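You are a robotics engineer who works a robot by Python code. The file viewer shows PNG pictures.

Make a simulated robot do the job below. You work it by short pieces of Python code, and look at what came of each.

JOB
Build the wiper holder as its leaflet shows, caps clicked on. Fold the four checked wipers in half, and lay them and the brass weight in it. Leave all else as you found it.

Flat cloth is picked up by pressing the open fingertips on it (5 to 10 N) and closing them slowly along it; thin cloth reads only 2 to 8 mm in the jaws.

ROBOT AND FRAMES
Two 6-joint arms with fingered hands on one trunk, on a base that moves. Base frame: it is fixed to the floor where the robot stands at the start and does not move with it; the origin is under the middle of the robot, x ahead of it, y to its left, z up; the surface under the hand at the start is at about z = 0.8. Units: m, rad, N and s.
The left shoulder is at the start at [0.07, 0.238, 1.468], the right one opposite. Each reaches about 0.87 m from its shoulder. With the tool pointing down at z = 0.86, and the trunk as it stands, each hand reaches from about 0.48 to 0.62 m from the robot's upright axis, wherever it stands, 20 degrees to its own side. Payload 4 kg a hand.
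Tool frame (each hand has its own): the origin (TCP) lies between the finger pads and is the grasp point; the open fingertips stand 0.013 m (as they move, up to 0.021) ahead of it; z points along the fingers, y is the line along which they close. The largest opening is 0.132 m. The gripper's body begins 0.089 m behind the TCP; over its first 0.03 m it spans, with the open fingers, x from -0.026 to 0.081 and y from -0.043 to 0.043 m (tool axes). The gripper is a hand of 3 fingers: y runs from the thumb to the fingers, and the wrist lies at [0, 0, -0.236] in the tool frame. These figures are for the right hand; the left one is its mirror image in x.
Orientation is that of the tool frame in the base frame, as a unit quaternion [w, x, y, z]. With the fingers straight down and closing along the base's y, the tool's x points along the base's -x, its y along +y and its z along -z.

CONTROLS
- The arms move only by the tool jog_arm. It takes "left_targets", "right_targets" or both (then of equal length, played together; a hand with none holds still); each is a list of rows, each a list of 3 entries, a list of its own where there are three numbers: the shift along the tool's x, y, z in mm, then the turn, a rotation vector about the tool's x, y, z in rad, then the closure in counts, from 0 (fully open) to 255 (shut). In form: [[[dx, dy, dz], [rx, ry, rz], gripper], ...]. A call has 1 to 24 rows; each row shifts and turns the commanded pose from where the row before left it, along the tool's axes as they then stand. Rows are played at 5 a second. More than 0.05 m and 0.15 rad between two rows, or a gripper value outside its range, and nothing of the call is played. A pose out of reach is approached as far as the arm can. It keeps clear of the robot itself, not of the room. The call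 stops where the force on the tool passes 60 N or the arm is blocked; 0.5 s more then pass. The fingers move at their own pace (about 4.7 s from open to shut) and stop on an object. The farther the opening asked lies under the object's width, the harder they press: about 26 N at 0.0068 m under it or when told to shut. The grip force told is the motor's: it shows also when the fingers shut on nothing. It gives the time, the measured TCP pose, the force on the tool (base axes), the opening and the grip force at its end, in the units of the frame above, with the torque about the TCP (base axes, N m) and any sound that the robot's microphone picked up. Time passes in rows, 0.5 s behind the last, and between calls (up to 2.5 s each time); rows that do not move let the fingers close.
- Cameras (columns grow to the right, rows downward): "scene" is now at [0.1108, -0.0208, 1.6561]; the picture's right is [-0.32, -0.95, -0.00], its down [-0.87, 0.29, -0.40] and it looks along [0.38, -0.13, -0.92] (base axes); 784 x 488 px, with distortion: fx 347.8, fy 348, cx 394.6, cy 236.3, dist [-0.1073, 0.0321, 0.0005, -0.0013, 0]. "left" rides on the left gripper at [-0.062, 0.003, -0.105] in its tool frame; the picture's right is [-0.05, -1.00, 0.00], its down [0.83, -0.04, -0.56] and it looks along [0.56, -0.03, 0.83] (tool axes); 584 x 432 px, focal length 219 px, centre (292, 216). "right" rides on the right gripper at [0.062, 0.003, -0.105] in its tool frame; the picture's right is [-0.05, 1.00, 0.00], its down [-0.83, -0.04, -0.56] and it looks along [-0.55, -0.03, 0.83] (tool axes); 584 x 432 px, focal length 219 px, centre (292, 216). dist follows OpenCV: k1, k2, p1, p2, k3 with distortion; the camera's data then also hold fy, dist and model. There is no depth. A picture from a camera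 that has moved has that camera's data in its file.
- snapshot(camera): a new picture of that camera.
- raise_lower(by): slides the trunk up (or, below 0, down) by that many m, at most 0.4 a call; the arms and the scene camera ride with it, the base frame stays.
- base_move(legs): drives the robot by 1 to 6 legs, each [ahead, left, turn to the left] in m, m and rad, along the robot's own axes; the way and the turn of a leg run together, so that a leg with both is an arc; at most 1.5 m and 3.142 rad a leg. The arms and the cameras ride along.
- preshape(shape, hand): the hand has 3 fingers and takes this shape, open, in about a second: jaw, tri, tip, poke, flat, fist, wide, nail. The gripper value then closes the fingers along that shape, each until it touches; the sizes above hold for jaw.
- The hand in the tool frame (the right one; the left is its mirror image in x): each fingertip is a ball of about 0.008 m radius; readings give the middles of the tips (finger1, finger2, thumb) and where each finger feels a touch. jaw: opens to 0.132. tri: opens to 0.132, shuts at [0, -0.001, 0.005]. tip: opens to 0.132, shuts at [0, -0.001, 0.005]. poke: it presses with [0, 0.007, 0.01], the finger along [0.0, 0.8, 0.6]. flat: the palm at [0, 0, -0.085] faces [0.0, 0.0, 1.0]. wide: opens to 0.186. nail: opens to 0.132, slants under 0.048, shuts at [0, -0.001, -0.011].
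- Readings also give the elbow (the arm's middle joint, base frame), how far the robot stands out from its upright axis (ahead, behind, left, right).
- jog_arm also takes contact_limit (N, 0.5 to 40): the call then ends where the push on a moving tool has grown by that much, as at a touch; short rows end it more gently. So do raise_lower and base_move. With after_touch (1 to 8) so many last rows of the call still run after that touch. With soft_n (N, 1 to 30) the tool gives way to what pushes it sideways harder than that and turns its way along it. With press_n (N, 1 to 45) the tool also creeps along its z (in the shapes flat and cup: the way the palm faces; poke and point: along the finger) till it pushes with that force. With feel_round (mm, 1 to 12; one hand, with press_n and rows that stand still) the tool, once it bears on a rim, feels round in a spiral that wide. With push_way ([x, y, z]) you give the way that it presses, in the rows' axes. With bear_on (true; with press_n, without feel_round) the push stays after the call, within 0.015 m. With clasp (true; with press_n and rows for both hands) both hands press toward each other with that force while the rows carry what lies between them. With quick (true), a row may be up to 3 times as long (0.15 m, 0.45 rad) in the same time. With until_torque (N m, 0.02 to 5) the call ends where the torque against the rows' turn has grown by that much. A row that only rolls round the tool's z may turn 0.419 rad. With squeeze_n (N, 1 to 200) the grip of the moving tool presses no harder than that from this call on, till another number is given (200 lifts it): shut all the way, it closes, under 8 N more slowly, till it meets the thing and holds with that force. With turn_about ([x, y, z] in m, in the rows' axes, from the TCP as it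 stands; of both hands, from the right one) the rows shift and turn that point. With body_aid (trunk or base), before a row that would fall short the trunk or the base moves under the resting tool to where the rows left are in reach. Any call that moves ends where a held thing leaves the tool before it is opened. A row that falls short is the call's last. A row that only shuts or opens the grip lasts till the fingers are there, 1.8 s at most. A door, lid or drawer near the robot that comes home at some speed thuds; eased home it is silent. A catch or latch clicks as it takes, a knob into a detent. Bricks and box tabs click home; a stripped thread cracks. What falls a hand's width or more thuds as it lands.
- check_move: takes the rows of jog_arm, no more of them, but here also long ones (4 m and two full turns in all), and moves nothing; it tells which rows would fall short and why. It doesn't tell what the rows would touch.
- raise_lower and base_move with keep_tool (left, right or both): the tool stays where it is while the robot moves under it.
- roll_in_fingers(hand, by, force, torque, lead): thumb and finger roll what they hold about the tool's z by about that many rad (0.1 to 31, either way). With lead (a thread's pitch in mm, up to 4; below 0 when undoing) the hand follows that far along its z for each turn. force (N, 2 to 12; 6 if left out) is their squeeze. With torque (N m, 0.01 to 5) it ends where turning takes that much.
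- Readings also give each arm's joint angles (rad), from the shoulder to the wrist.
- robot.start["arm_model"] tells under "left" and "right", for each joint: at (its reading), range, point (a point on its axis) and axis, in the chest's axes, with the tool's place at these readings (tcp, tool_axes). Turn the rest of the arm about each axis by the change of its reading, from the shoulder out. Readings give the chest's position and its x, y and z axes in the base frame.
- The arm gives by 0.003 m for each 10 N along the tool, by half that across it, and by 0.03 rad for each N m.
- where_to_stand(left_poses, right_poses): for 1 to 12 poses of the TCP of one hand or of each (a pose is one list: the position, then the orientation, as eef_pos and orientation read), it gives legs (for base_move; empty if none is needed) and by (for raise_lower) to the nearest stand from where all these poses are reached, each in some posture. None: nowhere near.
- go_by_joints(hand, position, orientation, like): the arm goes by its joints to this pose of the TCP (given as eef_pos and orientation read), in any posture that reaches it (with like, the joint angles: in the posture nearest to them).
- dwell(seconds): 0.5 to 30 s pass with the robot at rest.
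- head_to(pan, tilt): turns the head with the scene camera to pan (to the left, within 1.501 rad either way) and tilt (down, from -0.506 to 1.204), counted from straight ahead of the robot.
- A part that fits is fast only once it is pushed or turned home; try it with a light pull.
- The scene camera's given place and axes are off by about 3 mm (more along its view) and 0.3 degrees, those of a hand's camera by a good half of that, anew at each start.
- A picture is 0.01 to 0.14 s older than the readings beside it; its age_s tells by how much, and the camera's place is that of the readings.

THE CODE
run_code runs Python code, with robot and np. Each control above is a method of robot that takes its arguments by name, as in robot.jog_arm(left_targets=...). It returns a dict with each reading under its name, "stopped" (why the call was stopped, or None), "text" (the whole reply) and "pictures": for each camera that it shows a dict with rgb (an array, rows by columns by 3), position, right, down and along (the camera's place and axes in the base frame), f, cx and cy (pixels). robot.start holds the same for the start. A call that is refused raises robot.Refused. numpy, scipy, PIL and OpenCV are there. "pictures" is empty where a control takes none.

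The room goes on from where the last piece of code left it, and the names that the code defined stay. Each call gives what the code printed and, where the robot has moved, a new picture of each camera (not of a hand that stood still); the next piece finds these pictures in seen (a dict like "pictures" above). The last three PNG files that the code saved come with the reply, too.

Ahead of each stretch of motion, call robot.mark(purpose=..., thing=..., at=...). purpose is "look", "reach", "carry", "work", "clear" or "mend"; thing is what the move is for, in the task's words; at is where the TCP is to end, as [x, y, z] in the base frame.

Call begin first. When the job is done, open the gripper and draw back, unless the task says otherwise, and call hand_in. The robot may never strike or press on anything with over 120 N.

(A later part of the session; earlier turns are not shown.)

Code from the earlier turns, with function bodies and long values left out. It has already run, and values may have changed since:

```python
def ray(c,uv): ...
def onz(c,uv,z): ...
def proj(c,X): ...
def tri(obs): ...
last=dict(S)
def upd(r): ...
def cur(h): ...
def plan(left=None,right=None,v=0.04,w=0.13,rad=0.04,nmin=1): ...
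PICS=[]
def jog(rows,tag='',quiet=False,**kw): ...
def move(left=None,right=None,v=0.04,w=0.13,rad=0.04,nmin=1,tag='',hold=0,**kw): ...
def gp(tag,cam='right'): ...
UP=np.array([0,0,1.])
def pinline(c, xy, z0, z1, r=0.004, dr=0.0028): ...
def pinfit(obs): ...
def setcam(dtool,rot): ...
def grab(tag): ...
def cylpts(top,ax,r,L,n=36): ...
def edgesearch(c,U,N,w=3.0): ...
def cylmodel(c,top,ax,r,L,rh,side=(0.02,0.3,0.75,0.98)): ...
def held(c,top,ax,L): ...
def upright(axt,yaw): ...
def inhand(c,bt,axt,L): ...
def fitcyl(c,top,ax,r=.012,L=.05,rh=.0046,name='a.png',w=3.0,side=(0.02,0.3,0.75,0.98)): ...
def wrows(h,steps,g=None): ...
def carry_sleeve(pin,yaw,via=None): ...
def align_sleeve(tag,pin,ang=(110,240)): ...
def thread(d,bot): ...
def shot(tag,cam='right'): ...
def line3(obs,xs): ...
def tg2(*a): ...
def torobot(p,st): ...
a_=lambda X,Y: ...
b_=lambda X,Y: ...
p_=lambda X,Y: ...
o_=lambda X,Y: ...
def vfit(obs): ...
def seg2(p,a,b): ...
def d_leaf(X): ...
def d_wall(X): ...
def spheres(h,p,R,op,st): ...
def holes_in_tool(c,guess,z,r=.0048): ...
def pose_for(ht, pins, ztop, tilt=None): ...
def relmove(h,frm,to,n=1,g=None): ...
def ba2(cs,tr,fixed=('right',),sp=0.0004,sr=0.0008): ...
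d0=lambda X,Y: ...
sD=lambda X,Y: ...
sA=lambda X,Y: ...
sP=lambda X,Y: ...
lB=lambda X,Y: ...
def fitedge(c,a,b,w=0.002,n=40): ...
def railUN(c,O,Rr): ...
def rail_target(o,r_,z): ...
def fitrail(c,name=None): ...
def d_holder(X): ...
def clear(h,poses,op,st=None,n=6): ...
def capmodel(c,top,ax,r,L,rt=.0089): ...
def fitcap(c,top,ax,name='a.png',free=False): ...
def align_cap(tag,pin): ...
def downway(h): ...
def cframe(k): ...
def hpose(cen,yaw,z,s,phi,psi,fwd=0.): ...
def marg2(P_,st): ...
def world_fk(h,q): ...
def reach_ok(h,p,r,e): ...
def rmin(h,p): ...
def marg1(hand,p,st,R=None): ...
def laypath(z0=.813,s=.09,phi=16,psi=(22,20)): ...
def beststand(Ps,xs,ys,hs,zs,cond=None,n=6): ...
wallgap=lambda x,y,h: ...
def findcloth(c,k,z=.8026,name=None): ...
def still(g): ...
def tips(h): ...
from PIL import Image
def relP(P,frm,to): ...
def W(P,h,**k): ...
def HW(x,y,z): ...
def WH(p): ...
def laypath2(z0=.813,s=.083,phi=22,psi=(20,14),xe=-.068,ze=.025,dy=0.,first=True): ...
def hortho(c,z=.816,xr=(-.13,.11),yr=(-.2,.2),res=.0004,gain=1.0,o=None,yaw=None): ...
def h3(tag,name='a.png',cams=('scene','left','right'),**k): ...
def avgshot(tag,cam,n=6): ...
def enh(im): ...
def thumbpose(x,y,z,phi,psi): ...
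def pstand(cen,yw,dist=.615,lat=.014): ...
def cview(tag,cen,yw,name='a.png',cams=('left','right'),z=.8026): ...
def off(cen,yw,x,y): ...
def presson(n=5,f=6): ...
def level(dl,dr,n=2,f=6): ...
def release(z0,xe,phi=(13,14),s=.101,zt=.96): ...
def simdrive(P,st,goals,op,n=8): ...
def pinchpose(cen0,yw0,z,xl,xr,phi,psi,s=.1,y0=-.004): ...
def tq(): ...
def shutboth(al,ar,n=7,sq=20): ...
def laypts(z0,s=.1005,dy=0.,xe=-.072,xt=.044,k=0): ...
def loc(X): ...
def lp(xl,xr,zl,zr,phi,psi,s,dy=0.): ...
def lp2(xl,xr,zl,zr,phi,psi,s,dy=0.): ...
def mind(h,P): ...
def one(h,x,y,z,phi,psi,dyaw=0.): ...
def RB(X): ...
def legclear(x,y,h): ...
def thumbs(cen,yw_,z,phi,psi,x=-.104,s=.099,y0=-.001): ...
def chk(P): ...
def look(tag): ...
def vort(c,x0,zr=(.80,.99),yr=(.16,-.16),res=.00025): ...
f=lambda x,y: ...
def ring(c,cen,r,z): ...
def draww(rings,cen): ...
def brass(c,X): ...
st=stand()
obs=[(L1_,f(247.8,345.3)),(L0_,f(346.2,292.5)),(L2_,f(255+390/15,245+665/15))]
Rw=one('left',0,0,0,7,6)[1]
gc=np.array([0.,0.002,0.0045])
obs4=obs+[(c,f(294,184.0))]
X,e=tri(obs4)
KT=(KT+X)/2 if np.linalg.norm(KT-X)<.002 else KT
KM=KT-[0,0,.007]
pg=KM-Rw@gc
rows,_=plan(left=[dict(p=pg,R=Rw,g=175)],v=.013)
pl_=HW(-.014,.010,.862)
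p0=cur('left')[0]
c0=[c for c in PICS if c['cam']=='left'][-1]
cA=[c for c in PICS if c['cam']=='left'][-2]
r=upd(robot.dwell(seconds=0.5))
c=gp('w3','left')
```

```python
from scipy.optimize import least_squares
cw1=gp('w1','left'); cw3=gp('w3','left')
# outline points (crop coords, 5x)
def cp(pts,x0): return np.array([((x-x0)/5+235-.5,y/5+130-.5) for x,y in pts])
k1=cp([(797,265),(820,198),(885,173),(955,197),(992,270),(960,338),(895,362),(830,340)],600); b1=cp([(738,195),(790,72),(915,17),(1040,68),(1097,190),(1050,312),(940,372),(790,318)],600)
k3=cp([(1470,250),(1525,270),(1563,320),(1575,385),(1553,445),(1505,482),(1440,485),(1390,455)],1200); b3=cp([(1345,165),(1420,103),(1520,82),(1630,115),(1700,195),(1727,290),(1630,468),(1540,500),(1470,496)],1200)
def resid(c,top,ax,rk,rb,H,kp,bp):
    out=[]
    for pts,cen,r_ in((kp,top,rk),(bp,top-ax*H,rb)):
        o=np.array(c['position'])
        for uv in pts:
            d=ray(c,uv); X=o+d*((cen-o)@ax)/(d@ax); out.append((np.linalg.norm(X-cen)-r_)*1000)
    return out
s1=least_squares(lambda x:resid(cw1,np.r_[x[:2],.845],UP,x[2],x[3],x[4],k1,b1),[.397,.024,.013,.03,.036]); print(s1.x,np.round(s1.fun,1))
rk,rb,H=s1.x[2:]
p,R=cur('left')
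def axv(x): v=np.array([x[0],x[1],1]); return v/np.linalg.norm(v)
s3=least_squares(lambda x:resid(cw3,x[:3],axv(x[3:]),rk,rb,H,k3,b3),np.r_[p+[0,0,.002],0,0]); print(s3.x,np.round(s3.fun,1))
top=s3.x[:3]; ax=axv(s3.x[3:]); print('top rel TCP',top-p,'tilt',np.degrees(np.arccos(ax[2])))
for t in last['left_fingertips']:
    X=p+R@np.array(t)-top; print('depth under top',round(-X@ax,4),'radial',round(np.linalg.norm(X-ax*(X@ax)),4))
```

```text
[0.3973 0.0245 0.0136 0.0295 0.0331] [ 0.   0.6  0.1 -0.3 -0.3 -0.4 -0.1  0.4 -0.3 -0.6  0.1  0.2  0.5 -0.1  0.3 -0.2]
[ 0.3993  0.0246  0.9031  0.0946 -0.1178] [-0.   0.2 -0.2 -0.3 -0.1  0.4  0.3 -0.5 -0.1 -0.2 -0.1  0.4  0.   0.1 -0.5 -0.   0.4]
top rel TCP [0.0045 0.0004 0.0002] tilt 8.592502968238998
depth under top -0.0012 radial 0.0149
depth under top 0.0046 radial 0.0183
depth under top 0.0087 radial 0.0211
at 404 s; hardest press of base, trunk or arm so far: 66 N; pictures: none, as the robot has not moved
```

```python
axT=R.T@ax; topT=R.T@(top-p)
def wpose(x,y,zb,phi,psi):
    Rn=one('left',0,0,0,phi,psi)[1]; bot=Rn@(topT-axT*0.0435); return HW(x,y,zb)-bot,Rn
for phi,psi in((12,8),(13,9),(13,10),(14,8)):
    Rn=one('left',0,0,0,phi,psi)[1]; a_=Rn@axT
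    print(phi,psi,'lean (HX,HY) deg',np.round(np.degrees([a_@(HW(1,0,0)-HW(0,0,0)),a_@(HW(0,1,0)-HW(0,0,0))]),1),[round(float(marg1('left',wpose(*w_,phi,psi)[0],st,Rn)),3) for w_ in[(-.004,.24,.895),(-.004,.11,.895),(-.014,.006,.87),(-.014,.006,.825)]])
pp=wpose(-.014,.006,.822,13,9); print(WH(pp[0])); clear('left',[pp],.045,st)
```

```text
12 8 lean (HX,HY) deg [ 4.  -1.5] [0.264, 0.199, 0.042, 0.054]
13 9 lean (HX,HY) deg [ 3.  -0.5] [0.278, 0.198, 0.035, 0.046]
13 10 lean (HX,HY) deg [ 2.  -0.5] [0.288, 0.189, 0.024, 0.034]
14 8 lean (HX,HY) deg [4.  0.5] [0.274, 0.215, 0.052, 0.062]
[-0.0162  0.0048  0.8651]
[(0.0171, ('holder', 'mid'), 0), (0.0185, ('holder', 'dip'), 0), (0.0216, ('holder', 'pip'), 0), (0.0265, ('holder', 'tip'), 0), (0.0399, ('holder', 'prox'), 0), (0.0663, ('holder', 'palm'), 0)]
at 404 s; hardest press of base, trunk or arm so far: 66 N; pictures: none, as the robot has not moved
```

```python
ph,ps=13.5,8.5
ws=[wpose(-.006,.245,.895,10,7),wpose(-.002,.19,.897,12,8),wpose(-.002,.11,.895,ph,ps),wpose(-.012,.025,.88,ph,ps),wpose(-.014,.006,.864,ph,ps)]
rows,poses=plan(left=[dict(p=a,R=b,g=255) for a,b in ws],v=.016,rad=.025)
print(len(rows['left']),min(marg1('left',p_,st,R_) for p_,R_ in poses['left'])); clear('left',poses['left'],.02,st)
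dm=[]
for p_,R_ in poses['left']:
    bot=p_+R_@(topT-axT*0.0435); a_=R_@axT; e1=np.cross(a_,[1,0,0]); e1/=np.linalg.norm(e1); e2=np.cross(a_,e1)
    dm.append(round(min(d_holder(bot+.03*(np.cos(t)*e1+np.sin(t)*e2)) for t in np.linspace(0,6.28,24)),3))
print(dm)
assert min(dm)>.01 and len(rows['left'])<=24
r=jog(rows)
print([l for l in r['text'].split('\n') if 'left_touch' in l or 'left_fingertips' in l or 'mean' in l])
```

```text
19 0.0443965462387641
[(0.0393, ('holder', 'mid'), 18), (0.0394, ('holder', 'tip'), 18), (0.042, ('holder', 'dip'), 18), (0.0427, ('holder', 'pip'), 18), (0.0662, ('holder', 'prox'), 18), (0.0936, ('holder', 'palm'), 18)]
[np.float64(0.06), np.float64(0.052), np.float64(0.043), np.float64(0.032), np.float64(0.022), np.float64(0.02), np.float64(0.019), np.float64(0.019), np.float64(0.019), np.float64(0.019), np.float64(0.02), np.float64(0.022), np.float64(0.023), np.float64(0.025), np.float64(0.027), np.float64(0.028), np.float64(0.03), np.float64(0.033), np.float64(0.035)]
t 409.1 stopped: None
  left [ 0.3663 -0.2297  0.9057] rpy [ 0.153 -0.229 -1.72 ] F [-0.5, -0.1, -3.2] T [0.0, -0.07, 0.03] open 0.0173 grip 17.6
  | left_touch: [[-0.0071, 0.0093, 0.0077], [0.0088, 0.0152, 0.0057], [0.001, -0.012, 0.0055]]
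  | left joints allow a turn about the tool's z of: [3.316, -2.618]
  | hardest press of base, trunk or arm so far: 66 N
['left_fingertips: [[-0.0118, 0.0116, 0.0035], [0.0116, 0.019, 0.0056], [0.0, -0.0179, 0.0046]]', 'left_touch: [[-0.0071, 0.0093, 0.0077], [0.0088, 0.0152, 0.0057], [0.001, -0.012, 0.0055]]']
at 409 s; hardest press of base, trunk or arm so far: 66 N; pictures: scene, left
```

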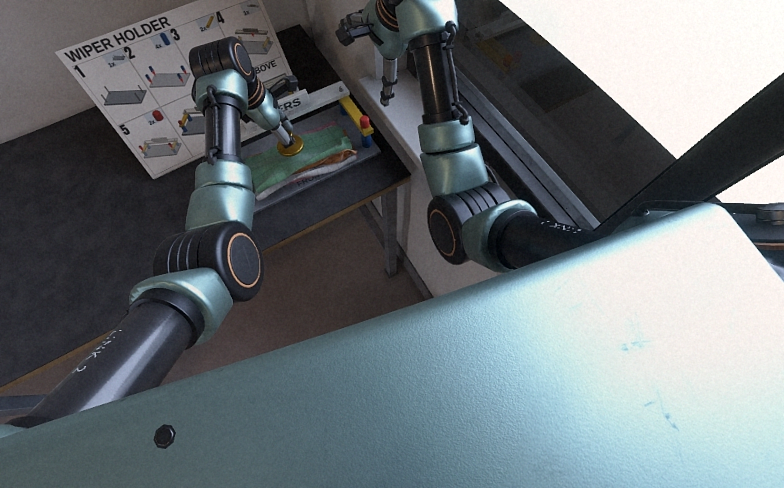

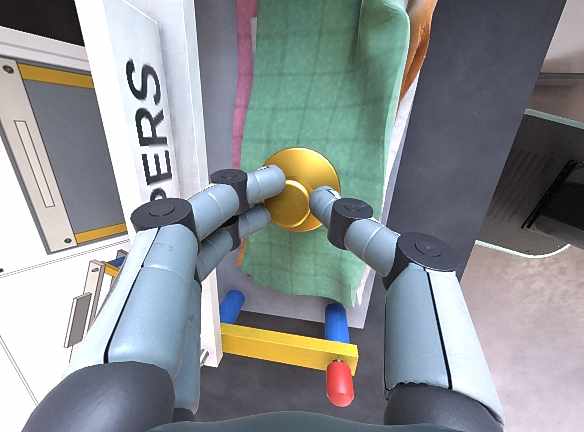

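```python
pe,Re=wpose(-.015,.006,.816,ph,ps); print(marg1('left',pe,st,Re))
rows,_=plan(left=[dict(p=pe,R=Re,g=255)],v=.004)
r=jog(rows,contact_limit=3.2)
print(WH(cur('left')[0]),'bottom z',(cur('left')[0]+cur('left')[1]@(topT-axT*0.0435))[2])
print([l for l in r['text'].split('\n') if 'left_touch' in l or 'left_fingertips' in l or 'mean' in l])
```

```text
0.054988302855192794
t 412.3 stopped: stopped in row 13 (left hand): the force on the tool changed by as much as was asked; the commanded pose now lies on the row's line, as far along as the tool got
  left [ 0.3662 -0.229   0.8654] rpy [ 0.16  -0.234 -1.73 ] F [-0.6, 0.2, -0.9] T [-0.02, -0.04, 0.02] open 0.0175 grip 18.1
  | left_touch: [[-0.0081, 0.0095, 0.0084], [0.0089, 0.0142, 0.0051], [0.0005, -0.0122, 0.0048]]
  | left joints allow a turn about the tool's z of: [3.316, -2.618]
  | hardest press of base, trunk or arm so far: 66 N
  | stopped in row 13 (left hand): the force on the tool changed by as much as was asked; the commanded pose now lies on the row's line, as far along as the tool got
[-0.017   0.006   0.8654] bottom z 0.8223363711144677
['left_fingertips: [[-0.0119, 0.0122, 0.0053], [0.0126, 0.0183, 0.0047], [0.0, -0.0179, 0.0046]]', 'left_touch: [[-0.0081, 0.0095, 0.0084], [0.0089, 0.0142, 0.0051], [0.0005, -0.0122, 0.0048]]']
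at 412 s; hardest press of base, trunk or arm so far: 66 N; pictures: scene, left
```

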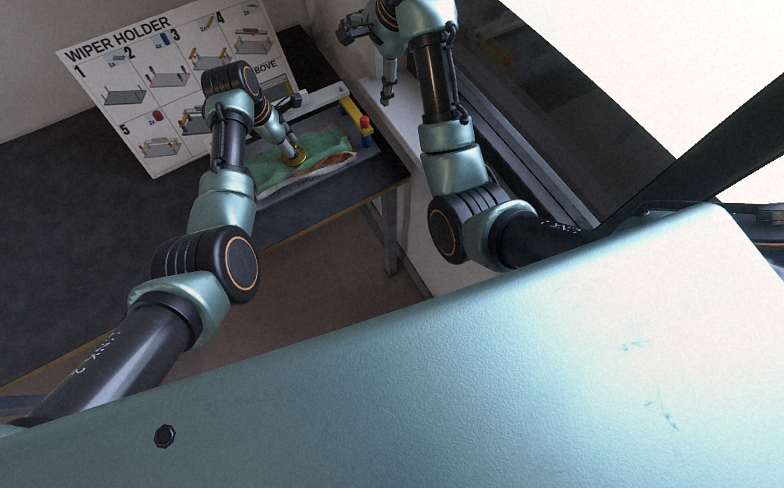

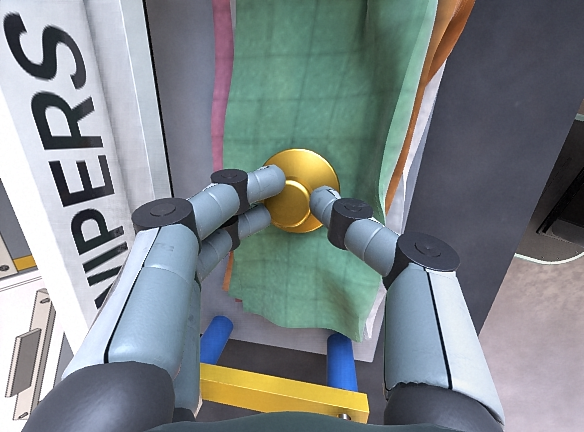

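```python
p0,R0=cur('left')
pu=one('left',-.045,.07,.975,12,12)
robot.mark(purpose='clear',thing='brass weight',at=[float(x) for x in pu[0]])
rows,poses=plan(left=[dict(p=p0+[0,0,.035],R=R0,g=168,v=.013),dict(p=pu[0],R=pu[1],g=140)],v=.028,rad=.015)
print(min(marg1('left',p_,st,R_) for p_,R_ in poses['left'])); clear('left',poses['left'],.05,st)
rows['left']=[still(168)]+rows['left']
r=jog(rows)
look('w6'); h3('w6',name='b.png',res=.0004,z=.83)
```

```text
0.021623254282578552
[(0.0182, ('holder', 'dip'), 0), (0.0205, ('holder', 'mid'), 0), (0.0219, ('holder', 'pip'), 0), (0.0232, ('holder', 'tip'), 1), (0.0428, ('holder', 'prox'), 0), (0.0705, ('holder', 'palm'), 0)]
t 415.4 stopped: None
  left [ 0.3459 -0.1622  0.9748] rpy [ 0.208 -0.206 -1.733] F [-0.5, 0.2, -0.2] T [-0.03, -0.08, 0.01] open 0.059 grip 0.2
  | left joints allow a turn about the tool's z of: [3.142, -2.618]
  | hardest press of base, trunk or arm so far: 66 N
at 415 s; hardest press of base, trunk or arm so far: 66 N; pictures: scene, left, a.png, b.png
```

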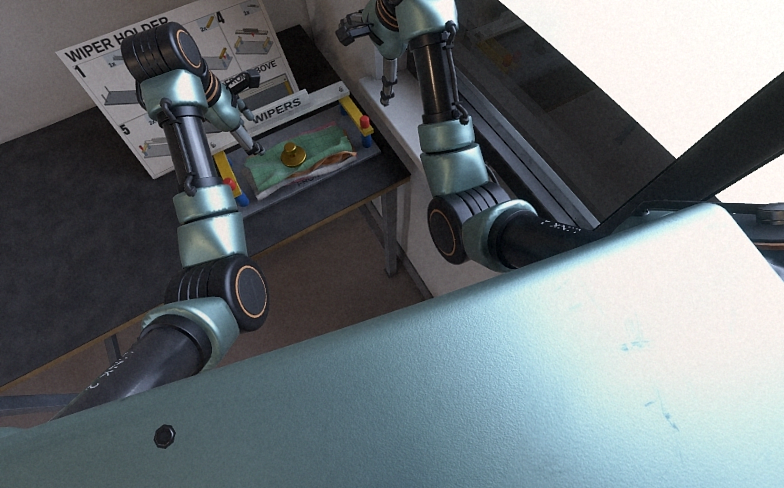

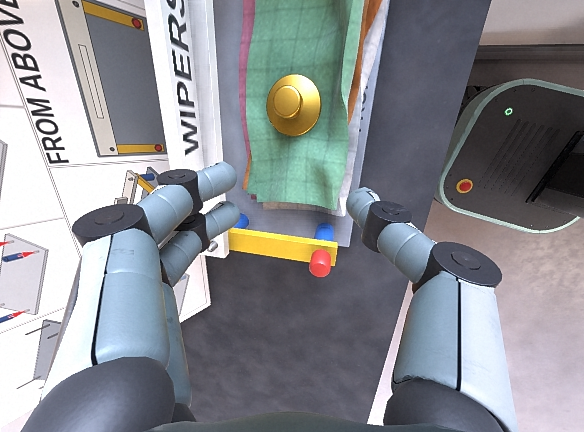

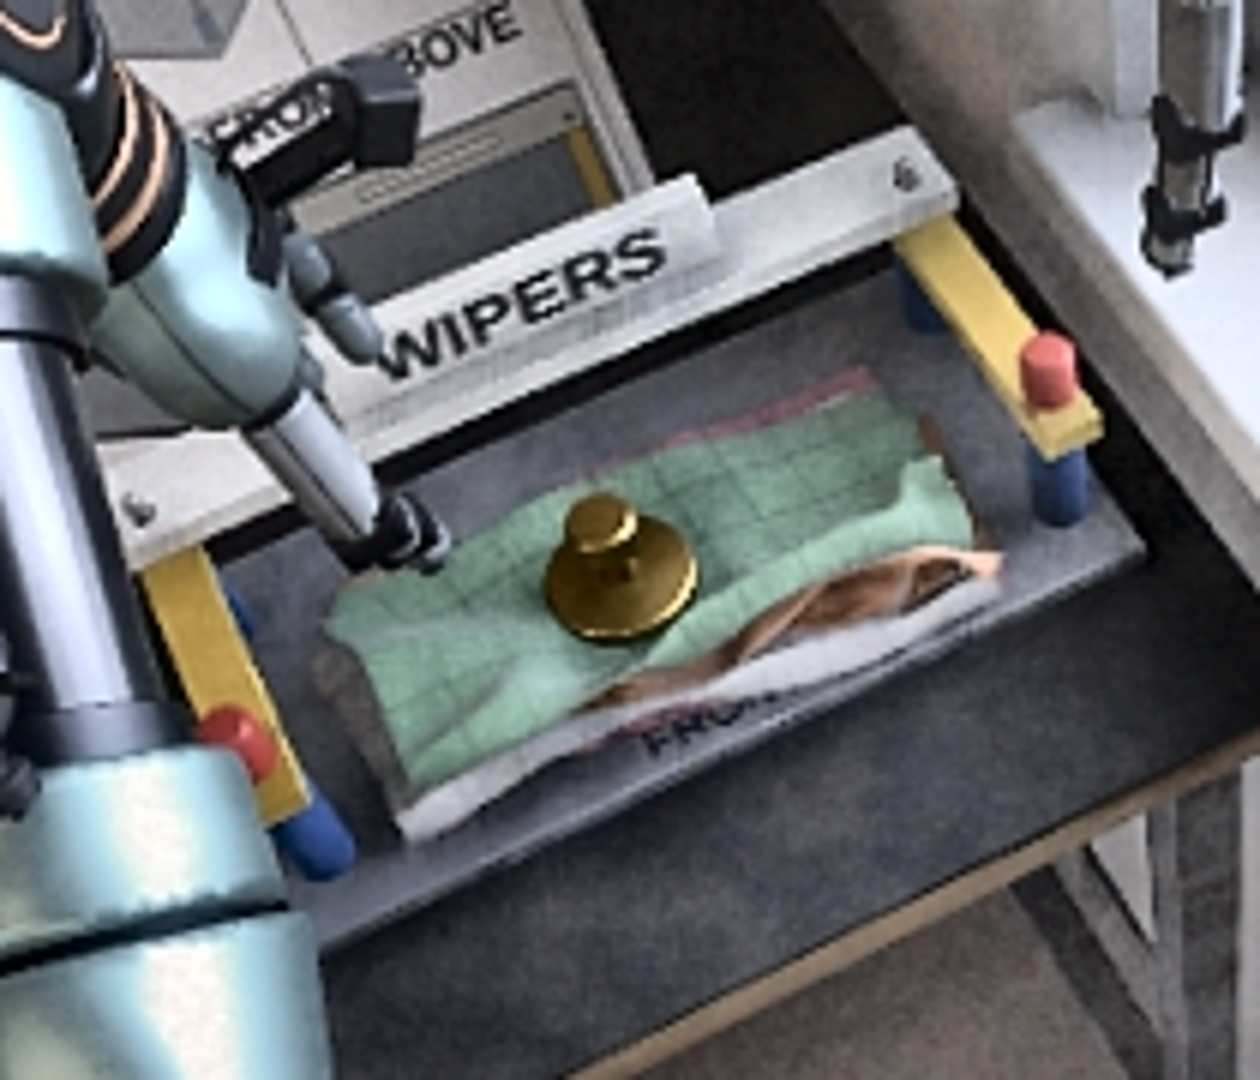

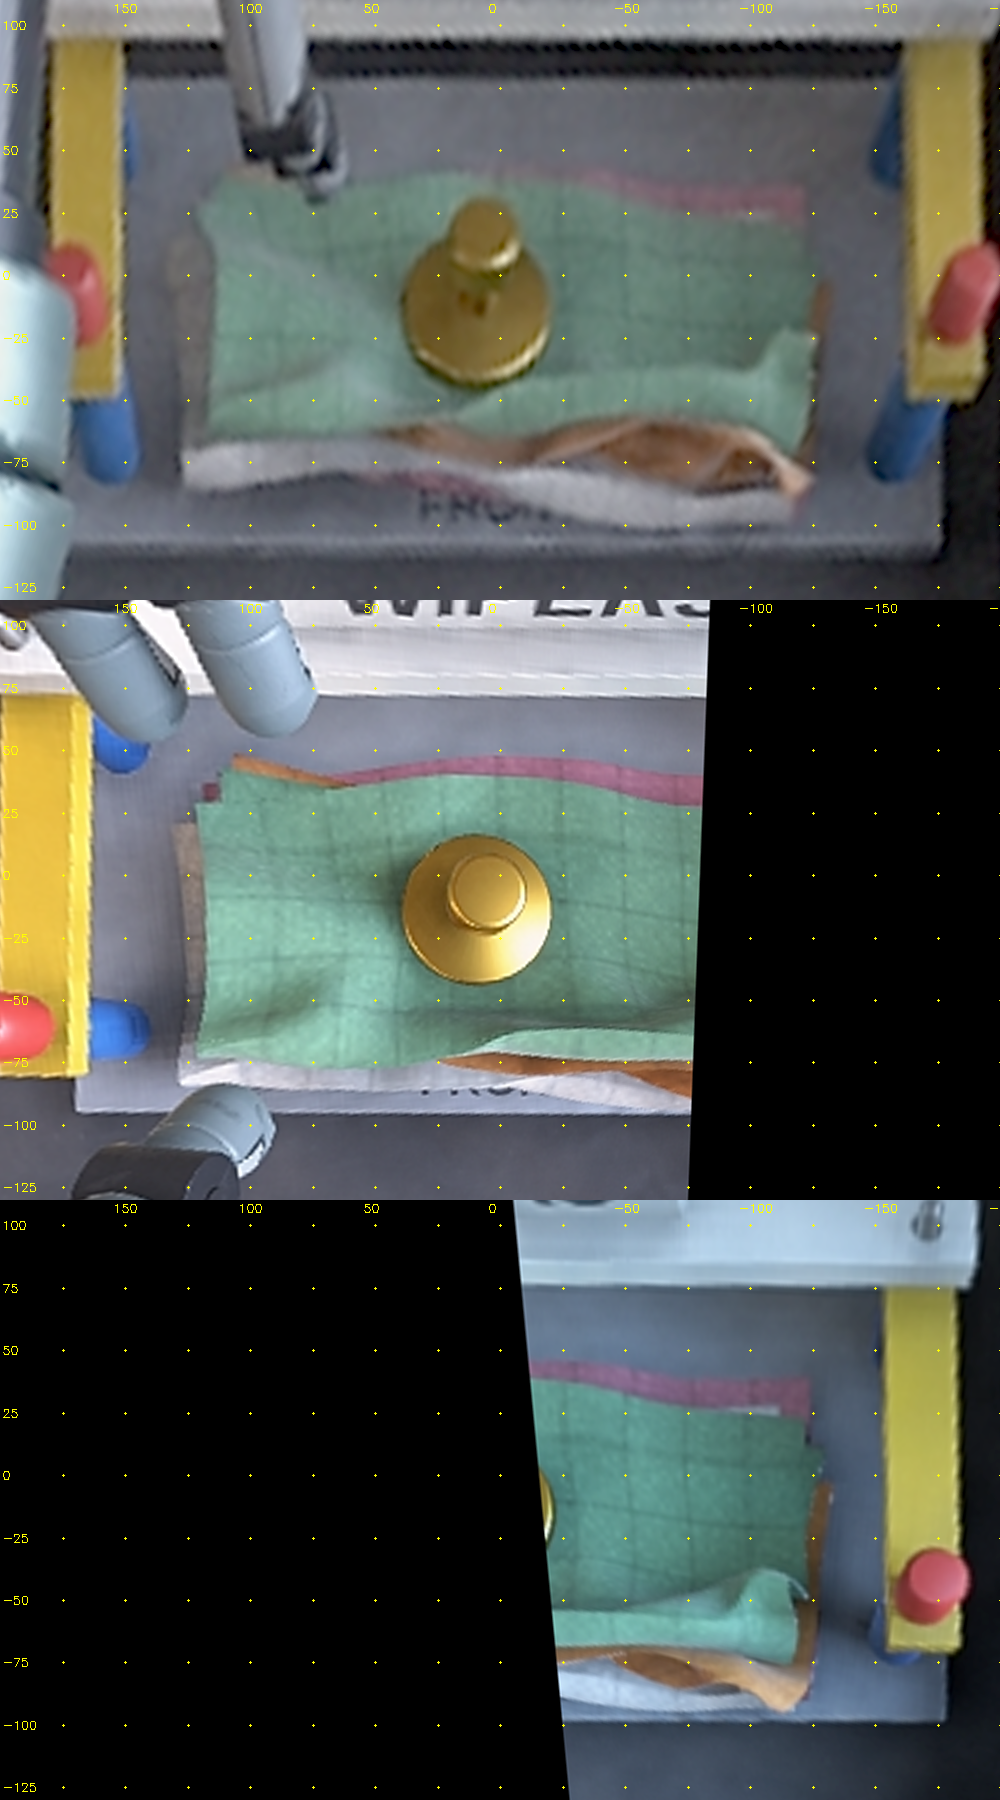

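```python
avgshot('w6','scene',10); avgshot('w6','right',6)
S=gp('w6','scene'); Rr=gp('w6','right'); L=gp('w6','left')
Image.fromarray(enh(Rr['rgb'][0:130,160:300])).resize((1120,1040),Image.BICUBIC).save('a.png')
Image.fromarray(enh(S['rgb'][115:185,290:370])).resize((1120,980),Image.BICUBIC).save('b.png')
Image.fromarray(enh(L['rgb'][0:220,220:410])).resize((950,1100),Image.BICUBIC).save('c.png')
```

```text
at 415 s; hardest press of base, trunk or arm so far: 66 N; pictures: a.png, b.png, c.png
```

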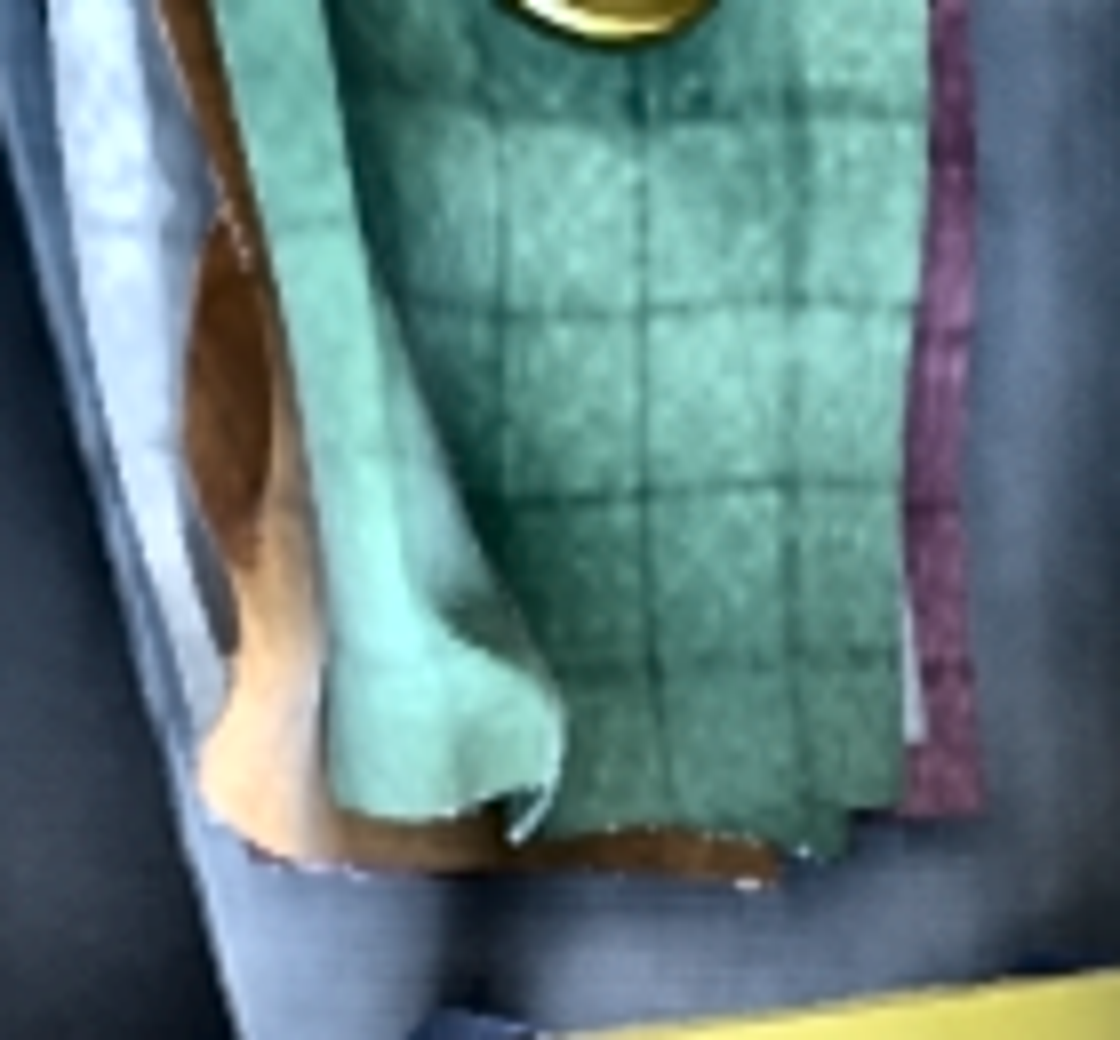

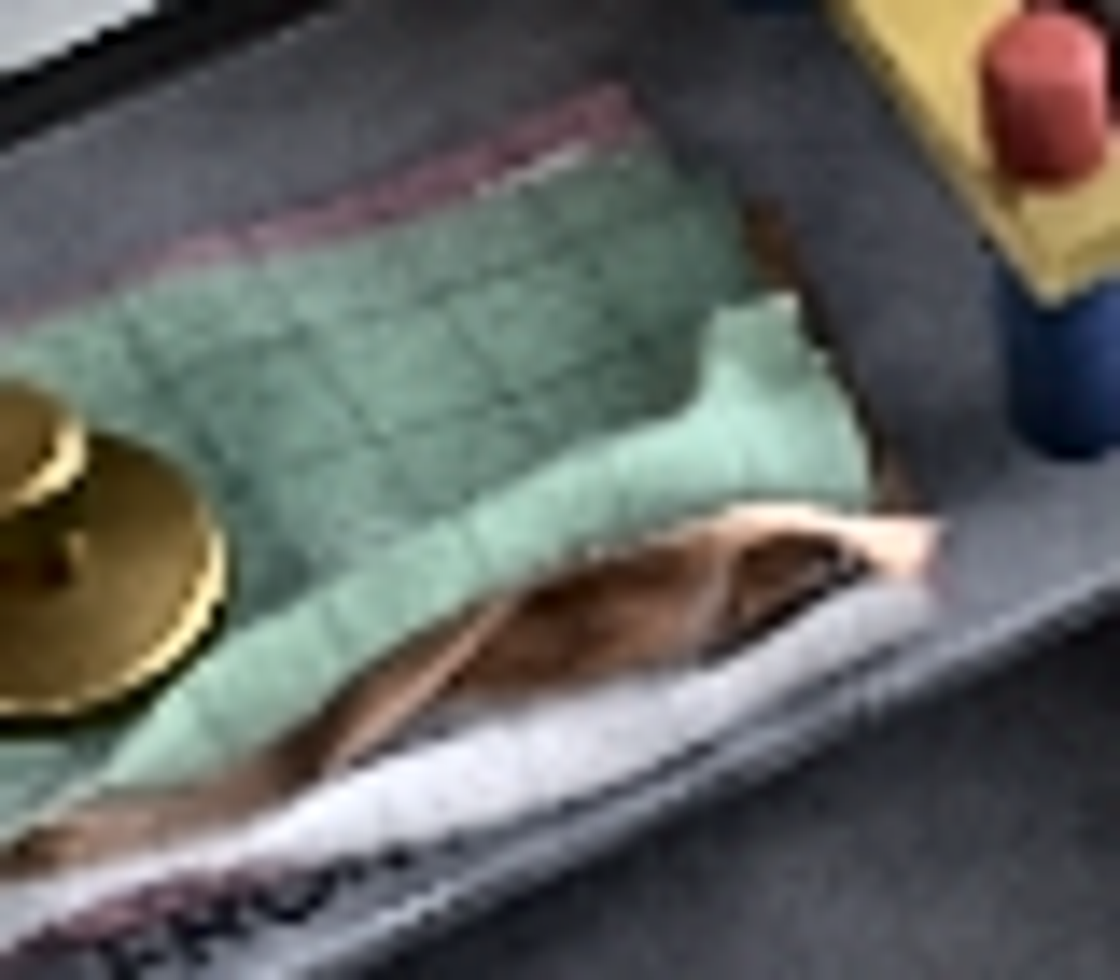

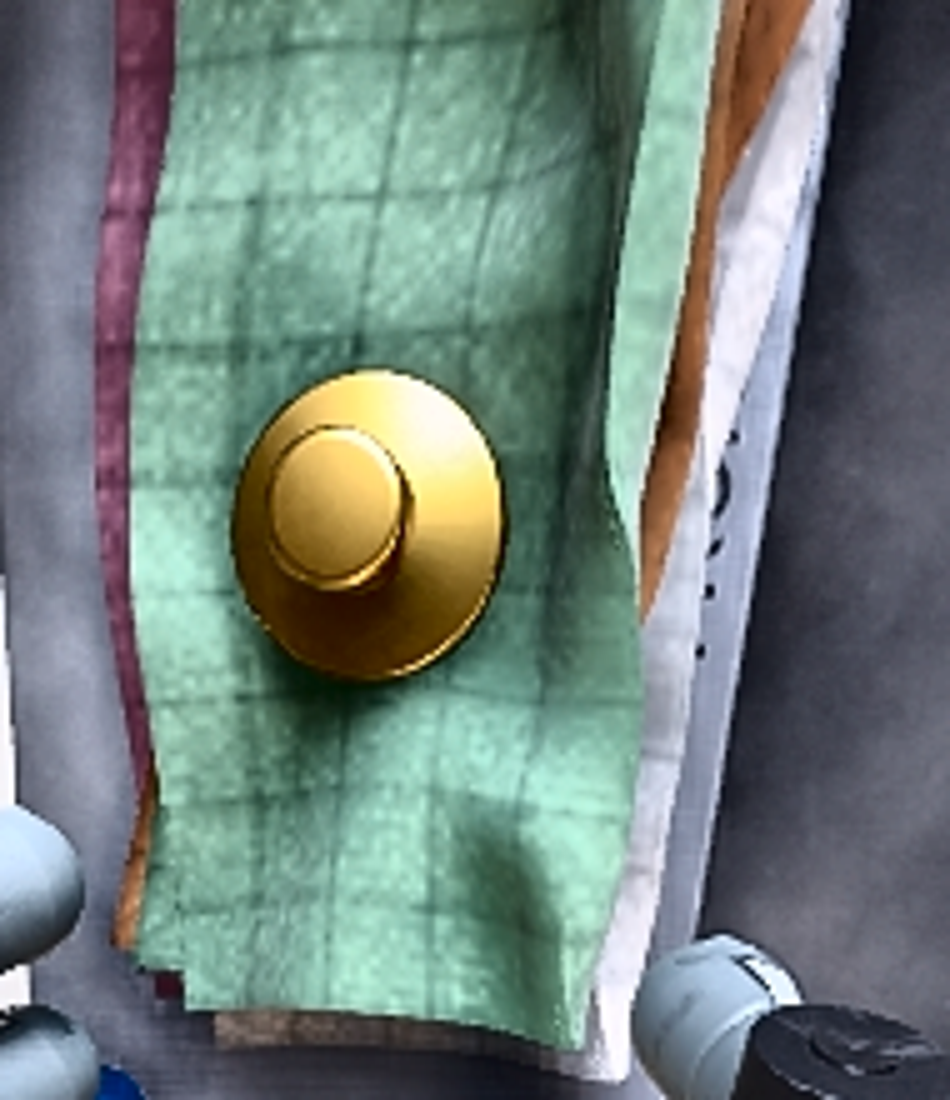

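```python
for nm,a,b in(('green curl',(346.8,136.2),(228.7,98.7)),('orange tip',(357,152.5),(185,97)),('green corner top',(290+655/14,115+132/14),(160+898/8,808/8)),('green corner bottom',(290+722/14,115+178/14),(160+845/8,852/8))):
    X,e=tri([(S,f(*a)),(Rr,f(*b))]); print(nm,np.round(WH(X),3),e)
X,e=tri([(S,f(190+600/6,60+520/6)),(L,f(220+337/5,508/5))]); print('knob',np.round(WH(X),3),e)
```

```text
green curl [-0.051 -0.117  0.862] [array([-0.4, -0. ]), array([-0.3,  0.9])]
orange tip [-0.098 -0.115  0.855] [array([-1.6,  0. ]), array([-0.7,  3.3])]
green corner top [ 0.022 -0.122  0.829] [array([-0.1, -0. ]), array([-0. ,  0.1])]
green corner bottom [ 0.013 -0.129  0.821] [array([-0.3, -0. ]), array([-0.2,  0.6])]
knob [-0.015  0.009  0.867] [array([-0.1,  0. ]), array([-0. , -0.2])]
at 415 s; hardest press of base, trunk or arm so far: 66 N; pictures: none, as the robot has not moved
```

```python
pf=one('left',-.10,.21,1.06,8,28)
robot.mark(purpose='clear',thing='wiper holder',at=[float(x) for x in pf[0]])
rows,poses=plan(left=[dict(p=pf[0],R=pf[1],g=0)],v=.028)
mm=min(marg1('left',p_,st,R_) for p_,R_ in poses['left']); print(len(rows['left']),mm); clear('left',poses['left'],.132,st)
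assert mm>.02
rows['left']+=[still(0)]*3
r=jog(rows)
avgshot('end','scene',8); S=gp('end','scene')
Image.fromarray(enh(S['rgb'][0:240,40:420])).resize((1520,960),Image.BICUBIC).save('a.png')
print(last['left_opening'],last['right_opening'])
```

```text
8 0.029662775105564004
[(0.0735, ('holder', 'tip'), 0), (0.0955, ('holder', 'dip'), 0), (0.1105, ('holder', 'mid'), 0), (0.1264, ('holder', 'pip'), 0), (0.148, ('holder', 'prox'), 0), (0.1638, ('holder', 'palm'), 0)]
t 417.3 stopped: None
  left [ 0.3106 -0.0272  1.0525] rpy [ 0.484 -0.127 -1.75 ] F [-0.5, -0.1, 0.0] T [0.02, -0.06, 0.03] open 0.1318 grip 0.1
  | left hand out of reach, approached as far as the arm can: row 8 (row 8: joint 5 at its end (1 is at the shoulder); short by 0.013 m and 0.017 rad)
  | left joints allow a turn about the tool's z of: [3.142, -2.793]
  | hardest press of base, trunk or arm so far: 66 N
0.1318 0.1315
at 417 s; hardest press of base, trunk or arm so far: 66 N; pictures: scene, left, a.png
```

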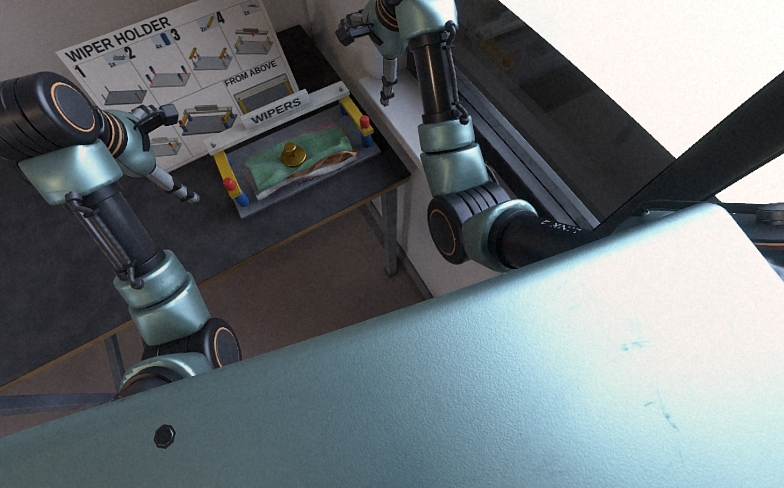

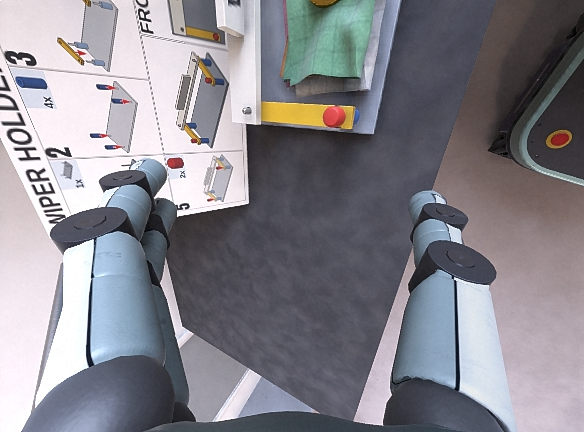

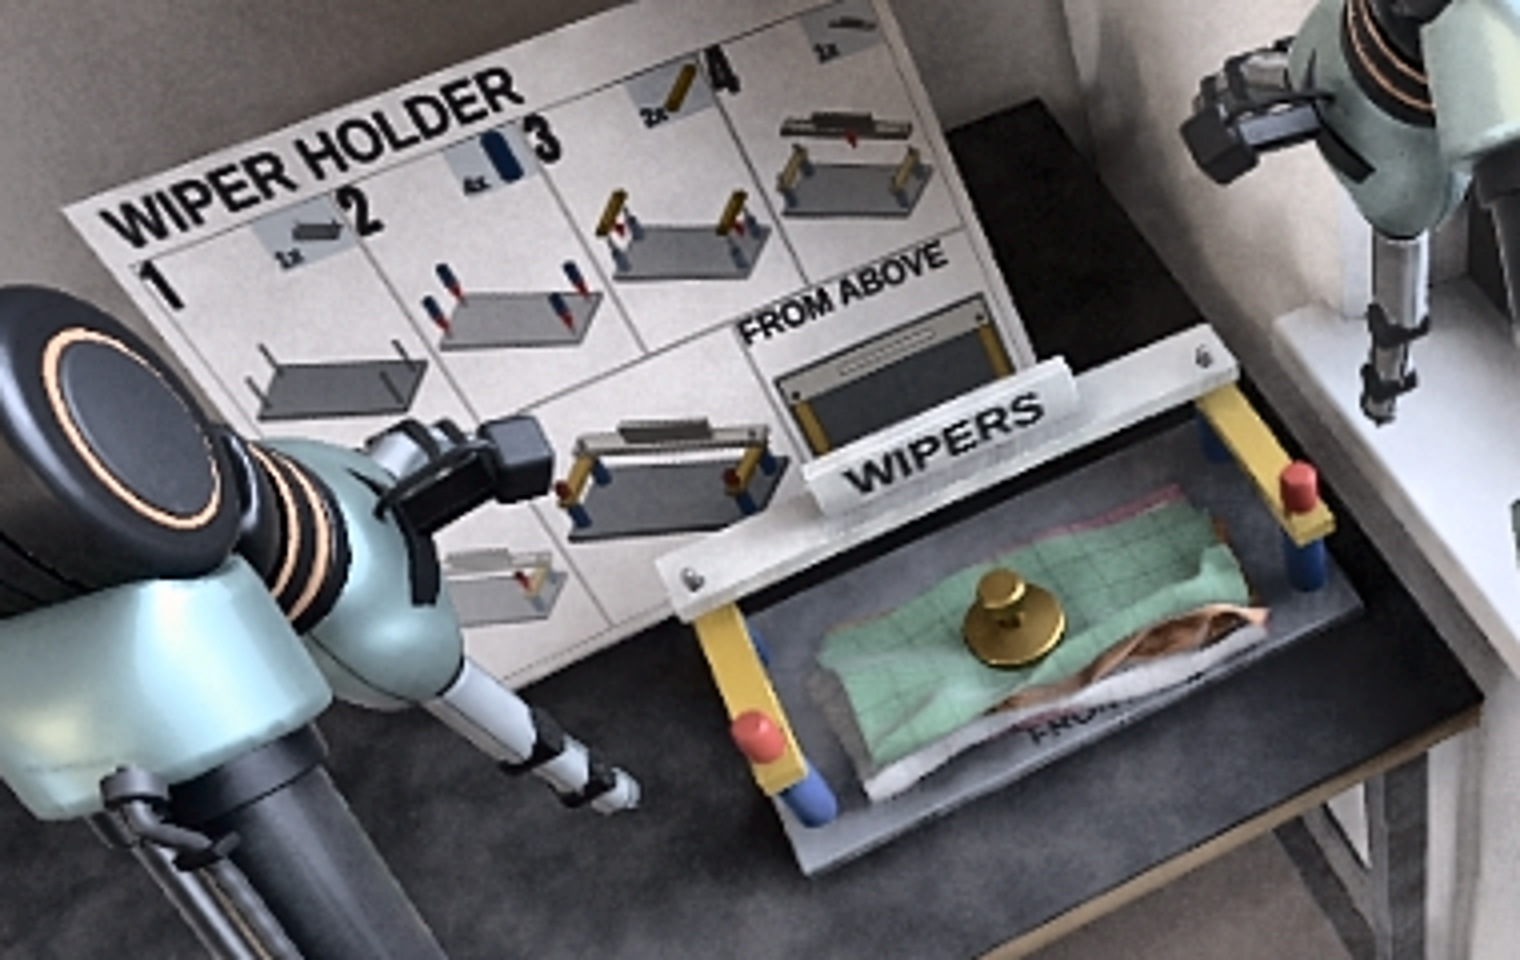

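```python
print('leaflet top-left',proj(S,[0.70,0.068,1.066]),'seen',(40+62/4,210/4))
print('leaflet bottom-left',proj(gp('g12','scene'),[0.55,0.084,0.803]),'seen (152,178)')
for nm,X,uv in(('cap L',HW(-.06,.16,.901),(40+755/4,728/4)),('cap R',HW(-.06,-.16,.901),(40+1299/4,473/4))): print(nm,proj(S,X),uv)
```

```text
leaflet top-left [55.0405 52.9841] seen (55.5, 52.5)
leaflet bottom-left [153.6848 179.63  ] seen (152,178)
cap L [226.9823 181.6213] (228.75, 182.0)
cap R [362.7792 119.2599] (364.75, 118.25)
at 417 s; hardest press of base, trunk or arm so far: 66 N; pictures: none, as the robot has not moved
```

Request:
hand_in()

```text
Handed in.
```

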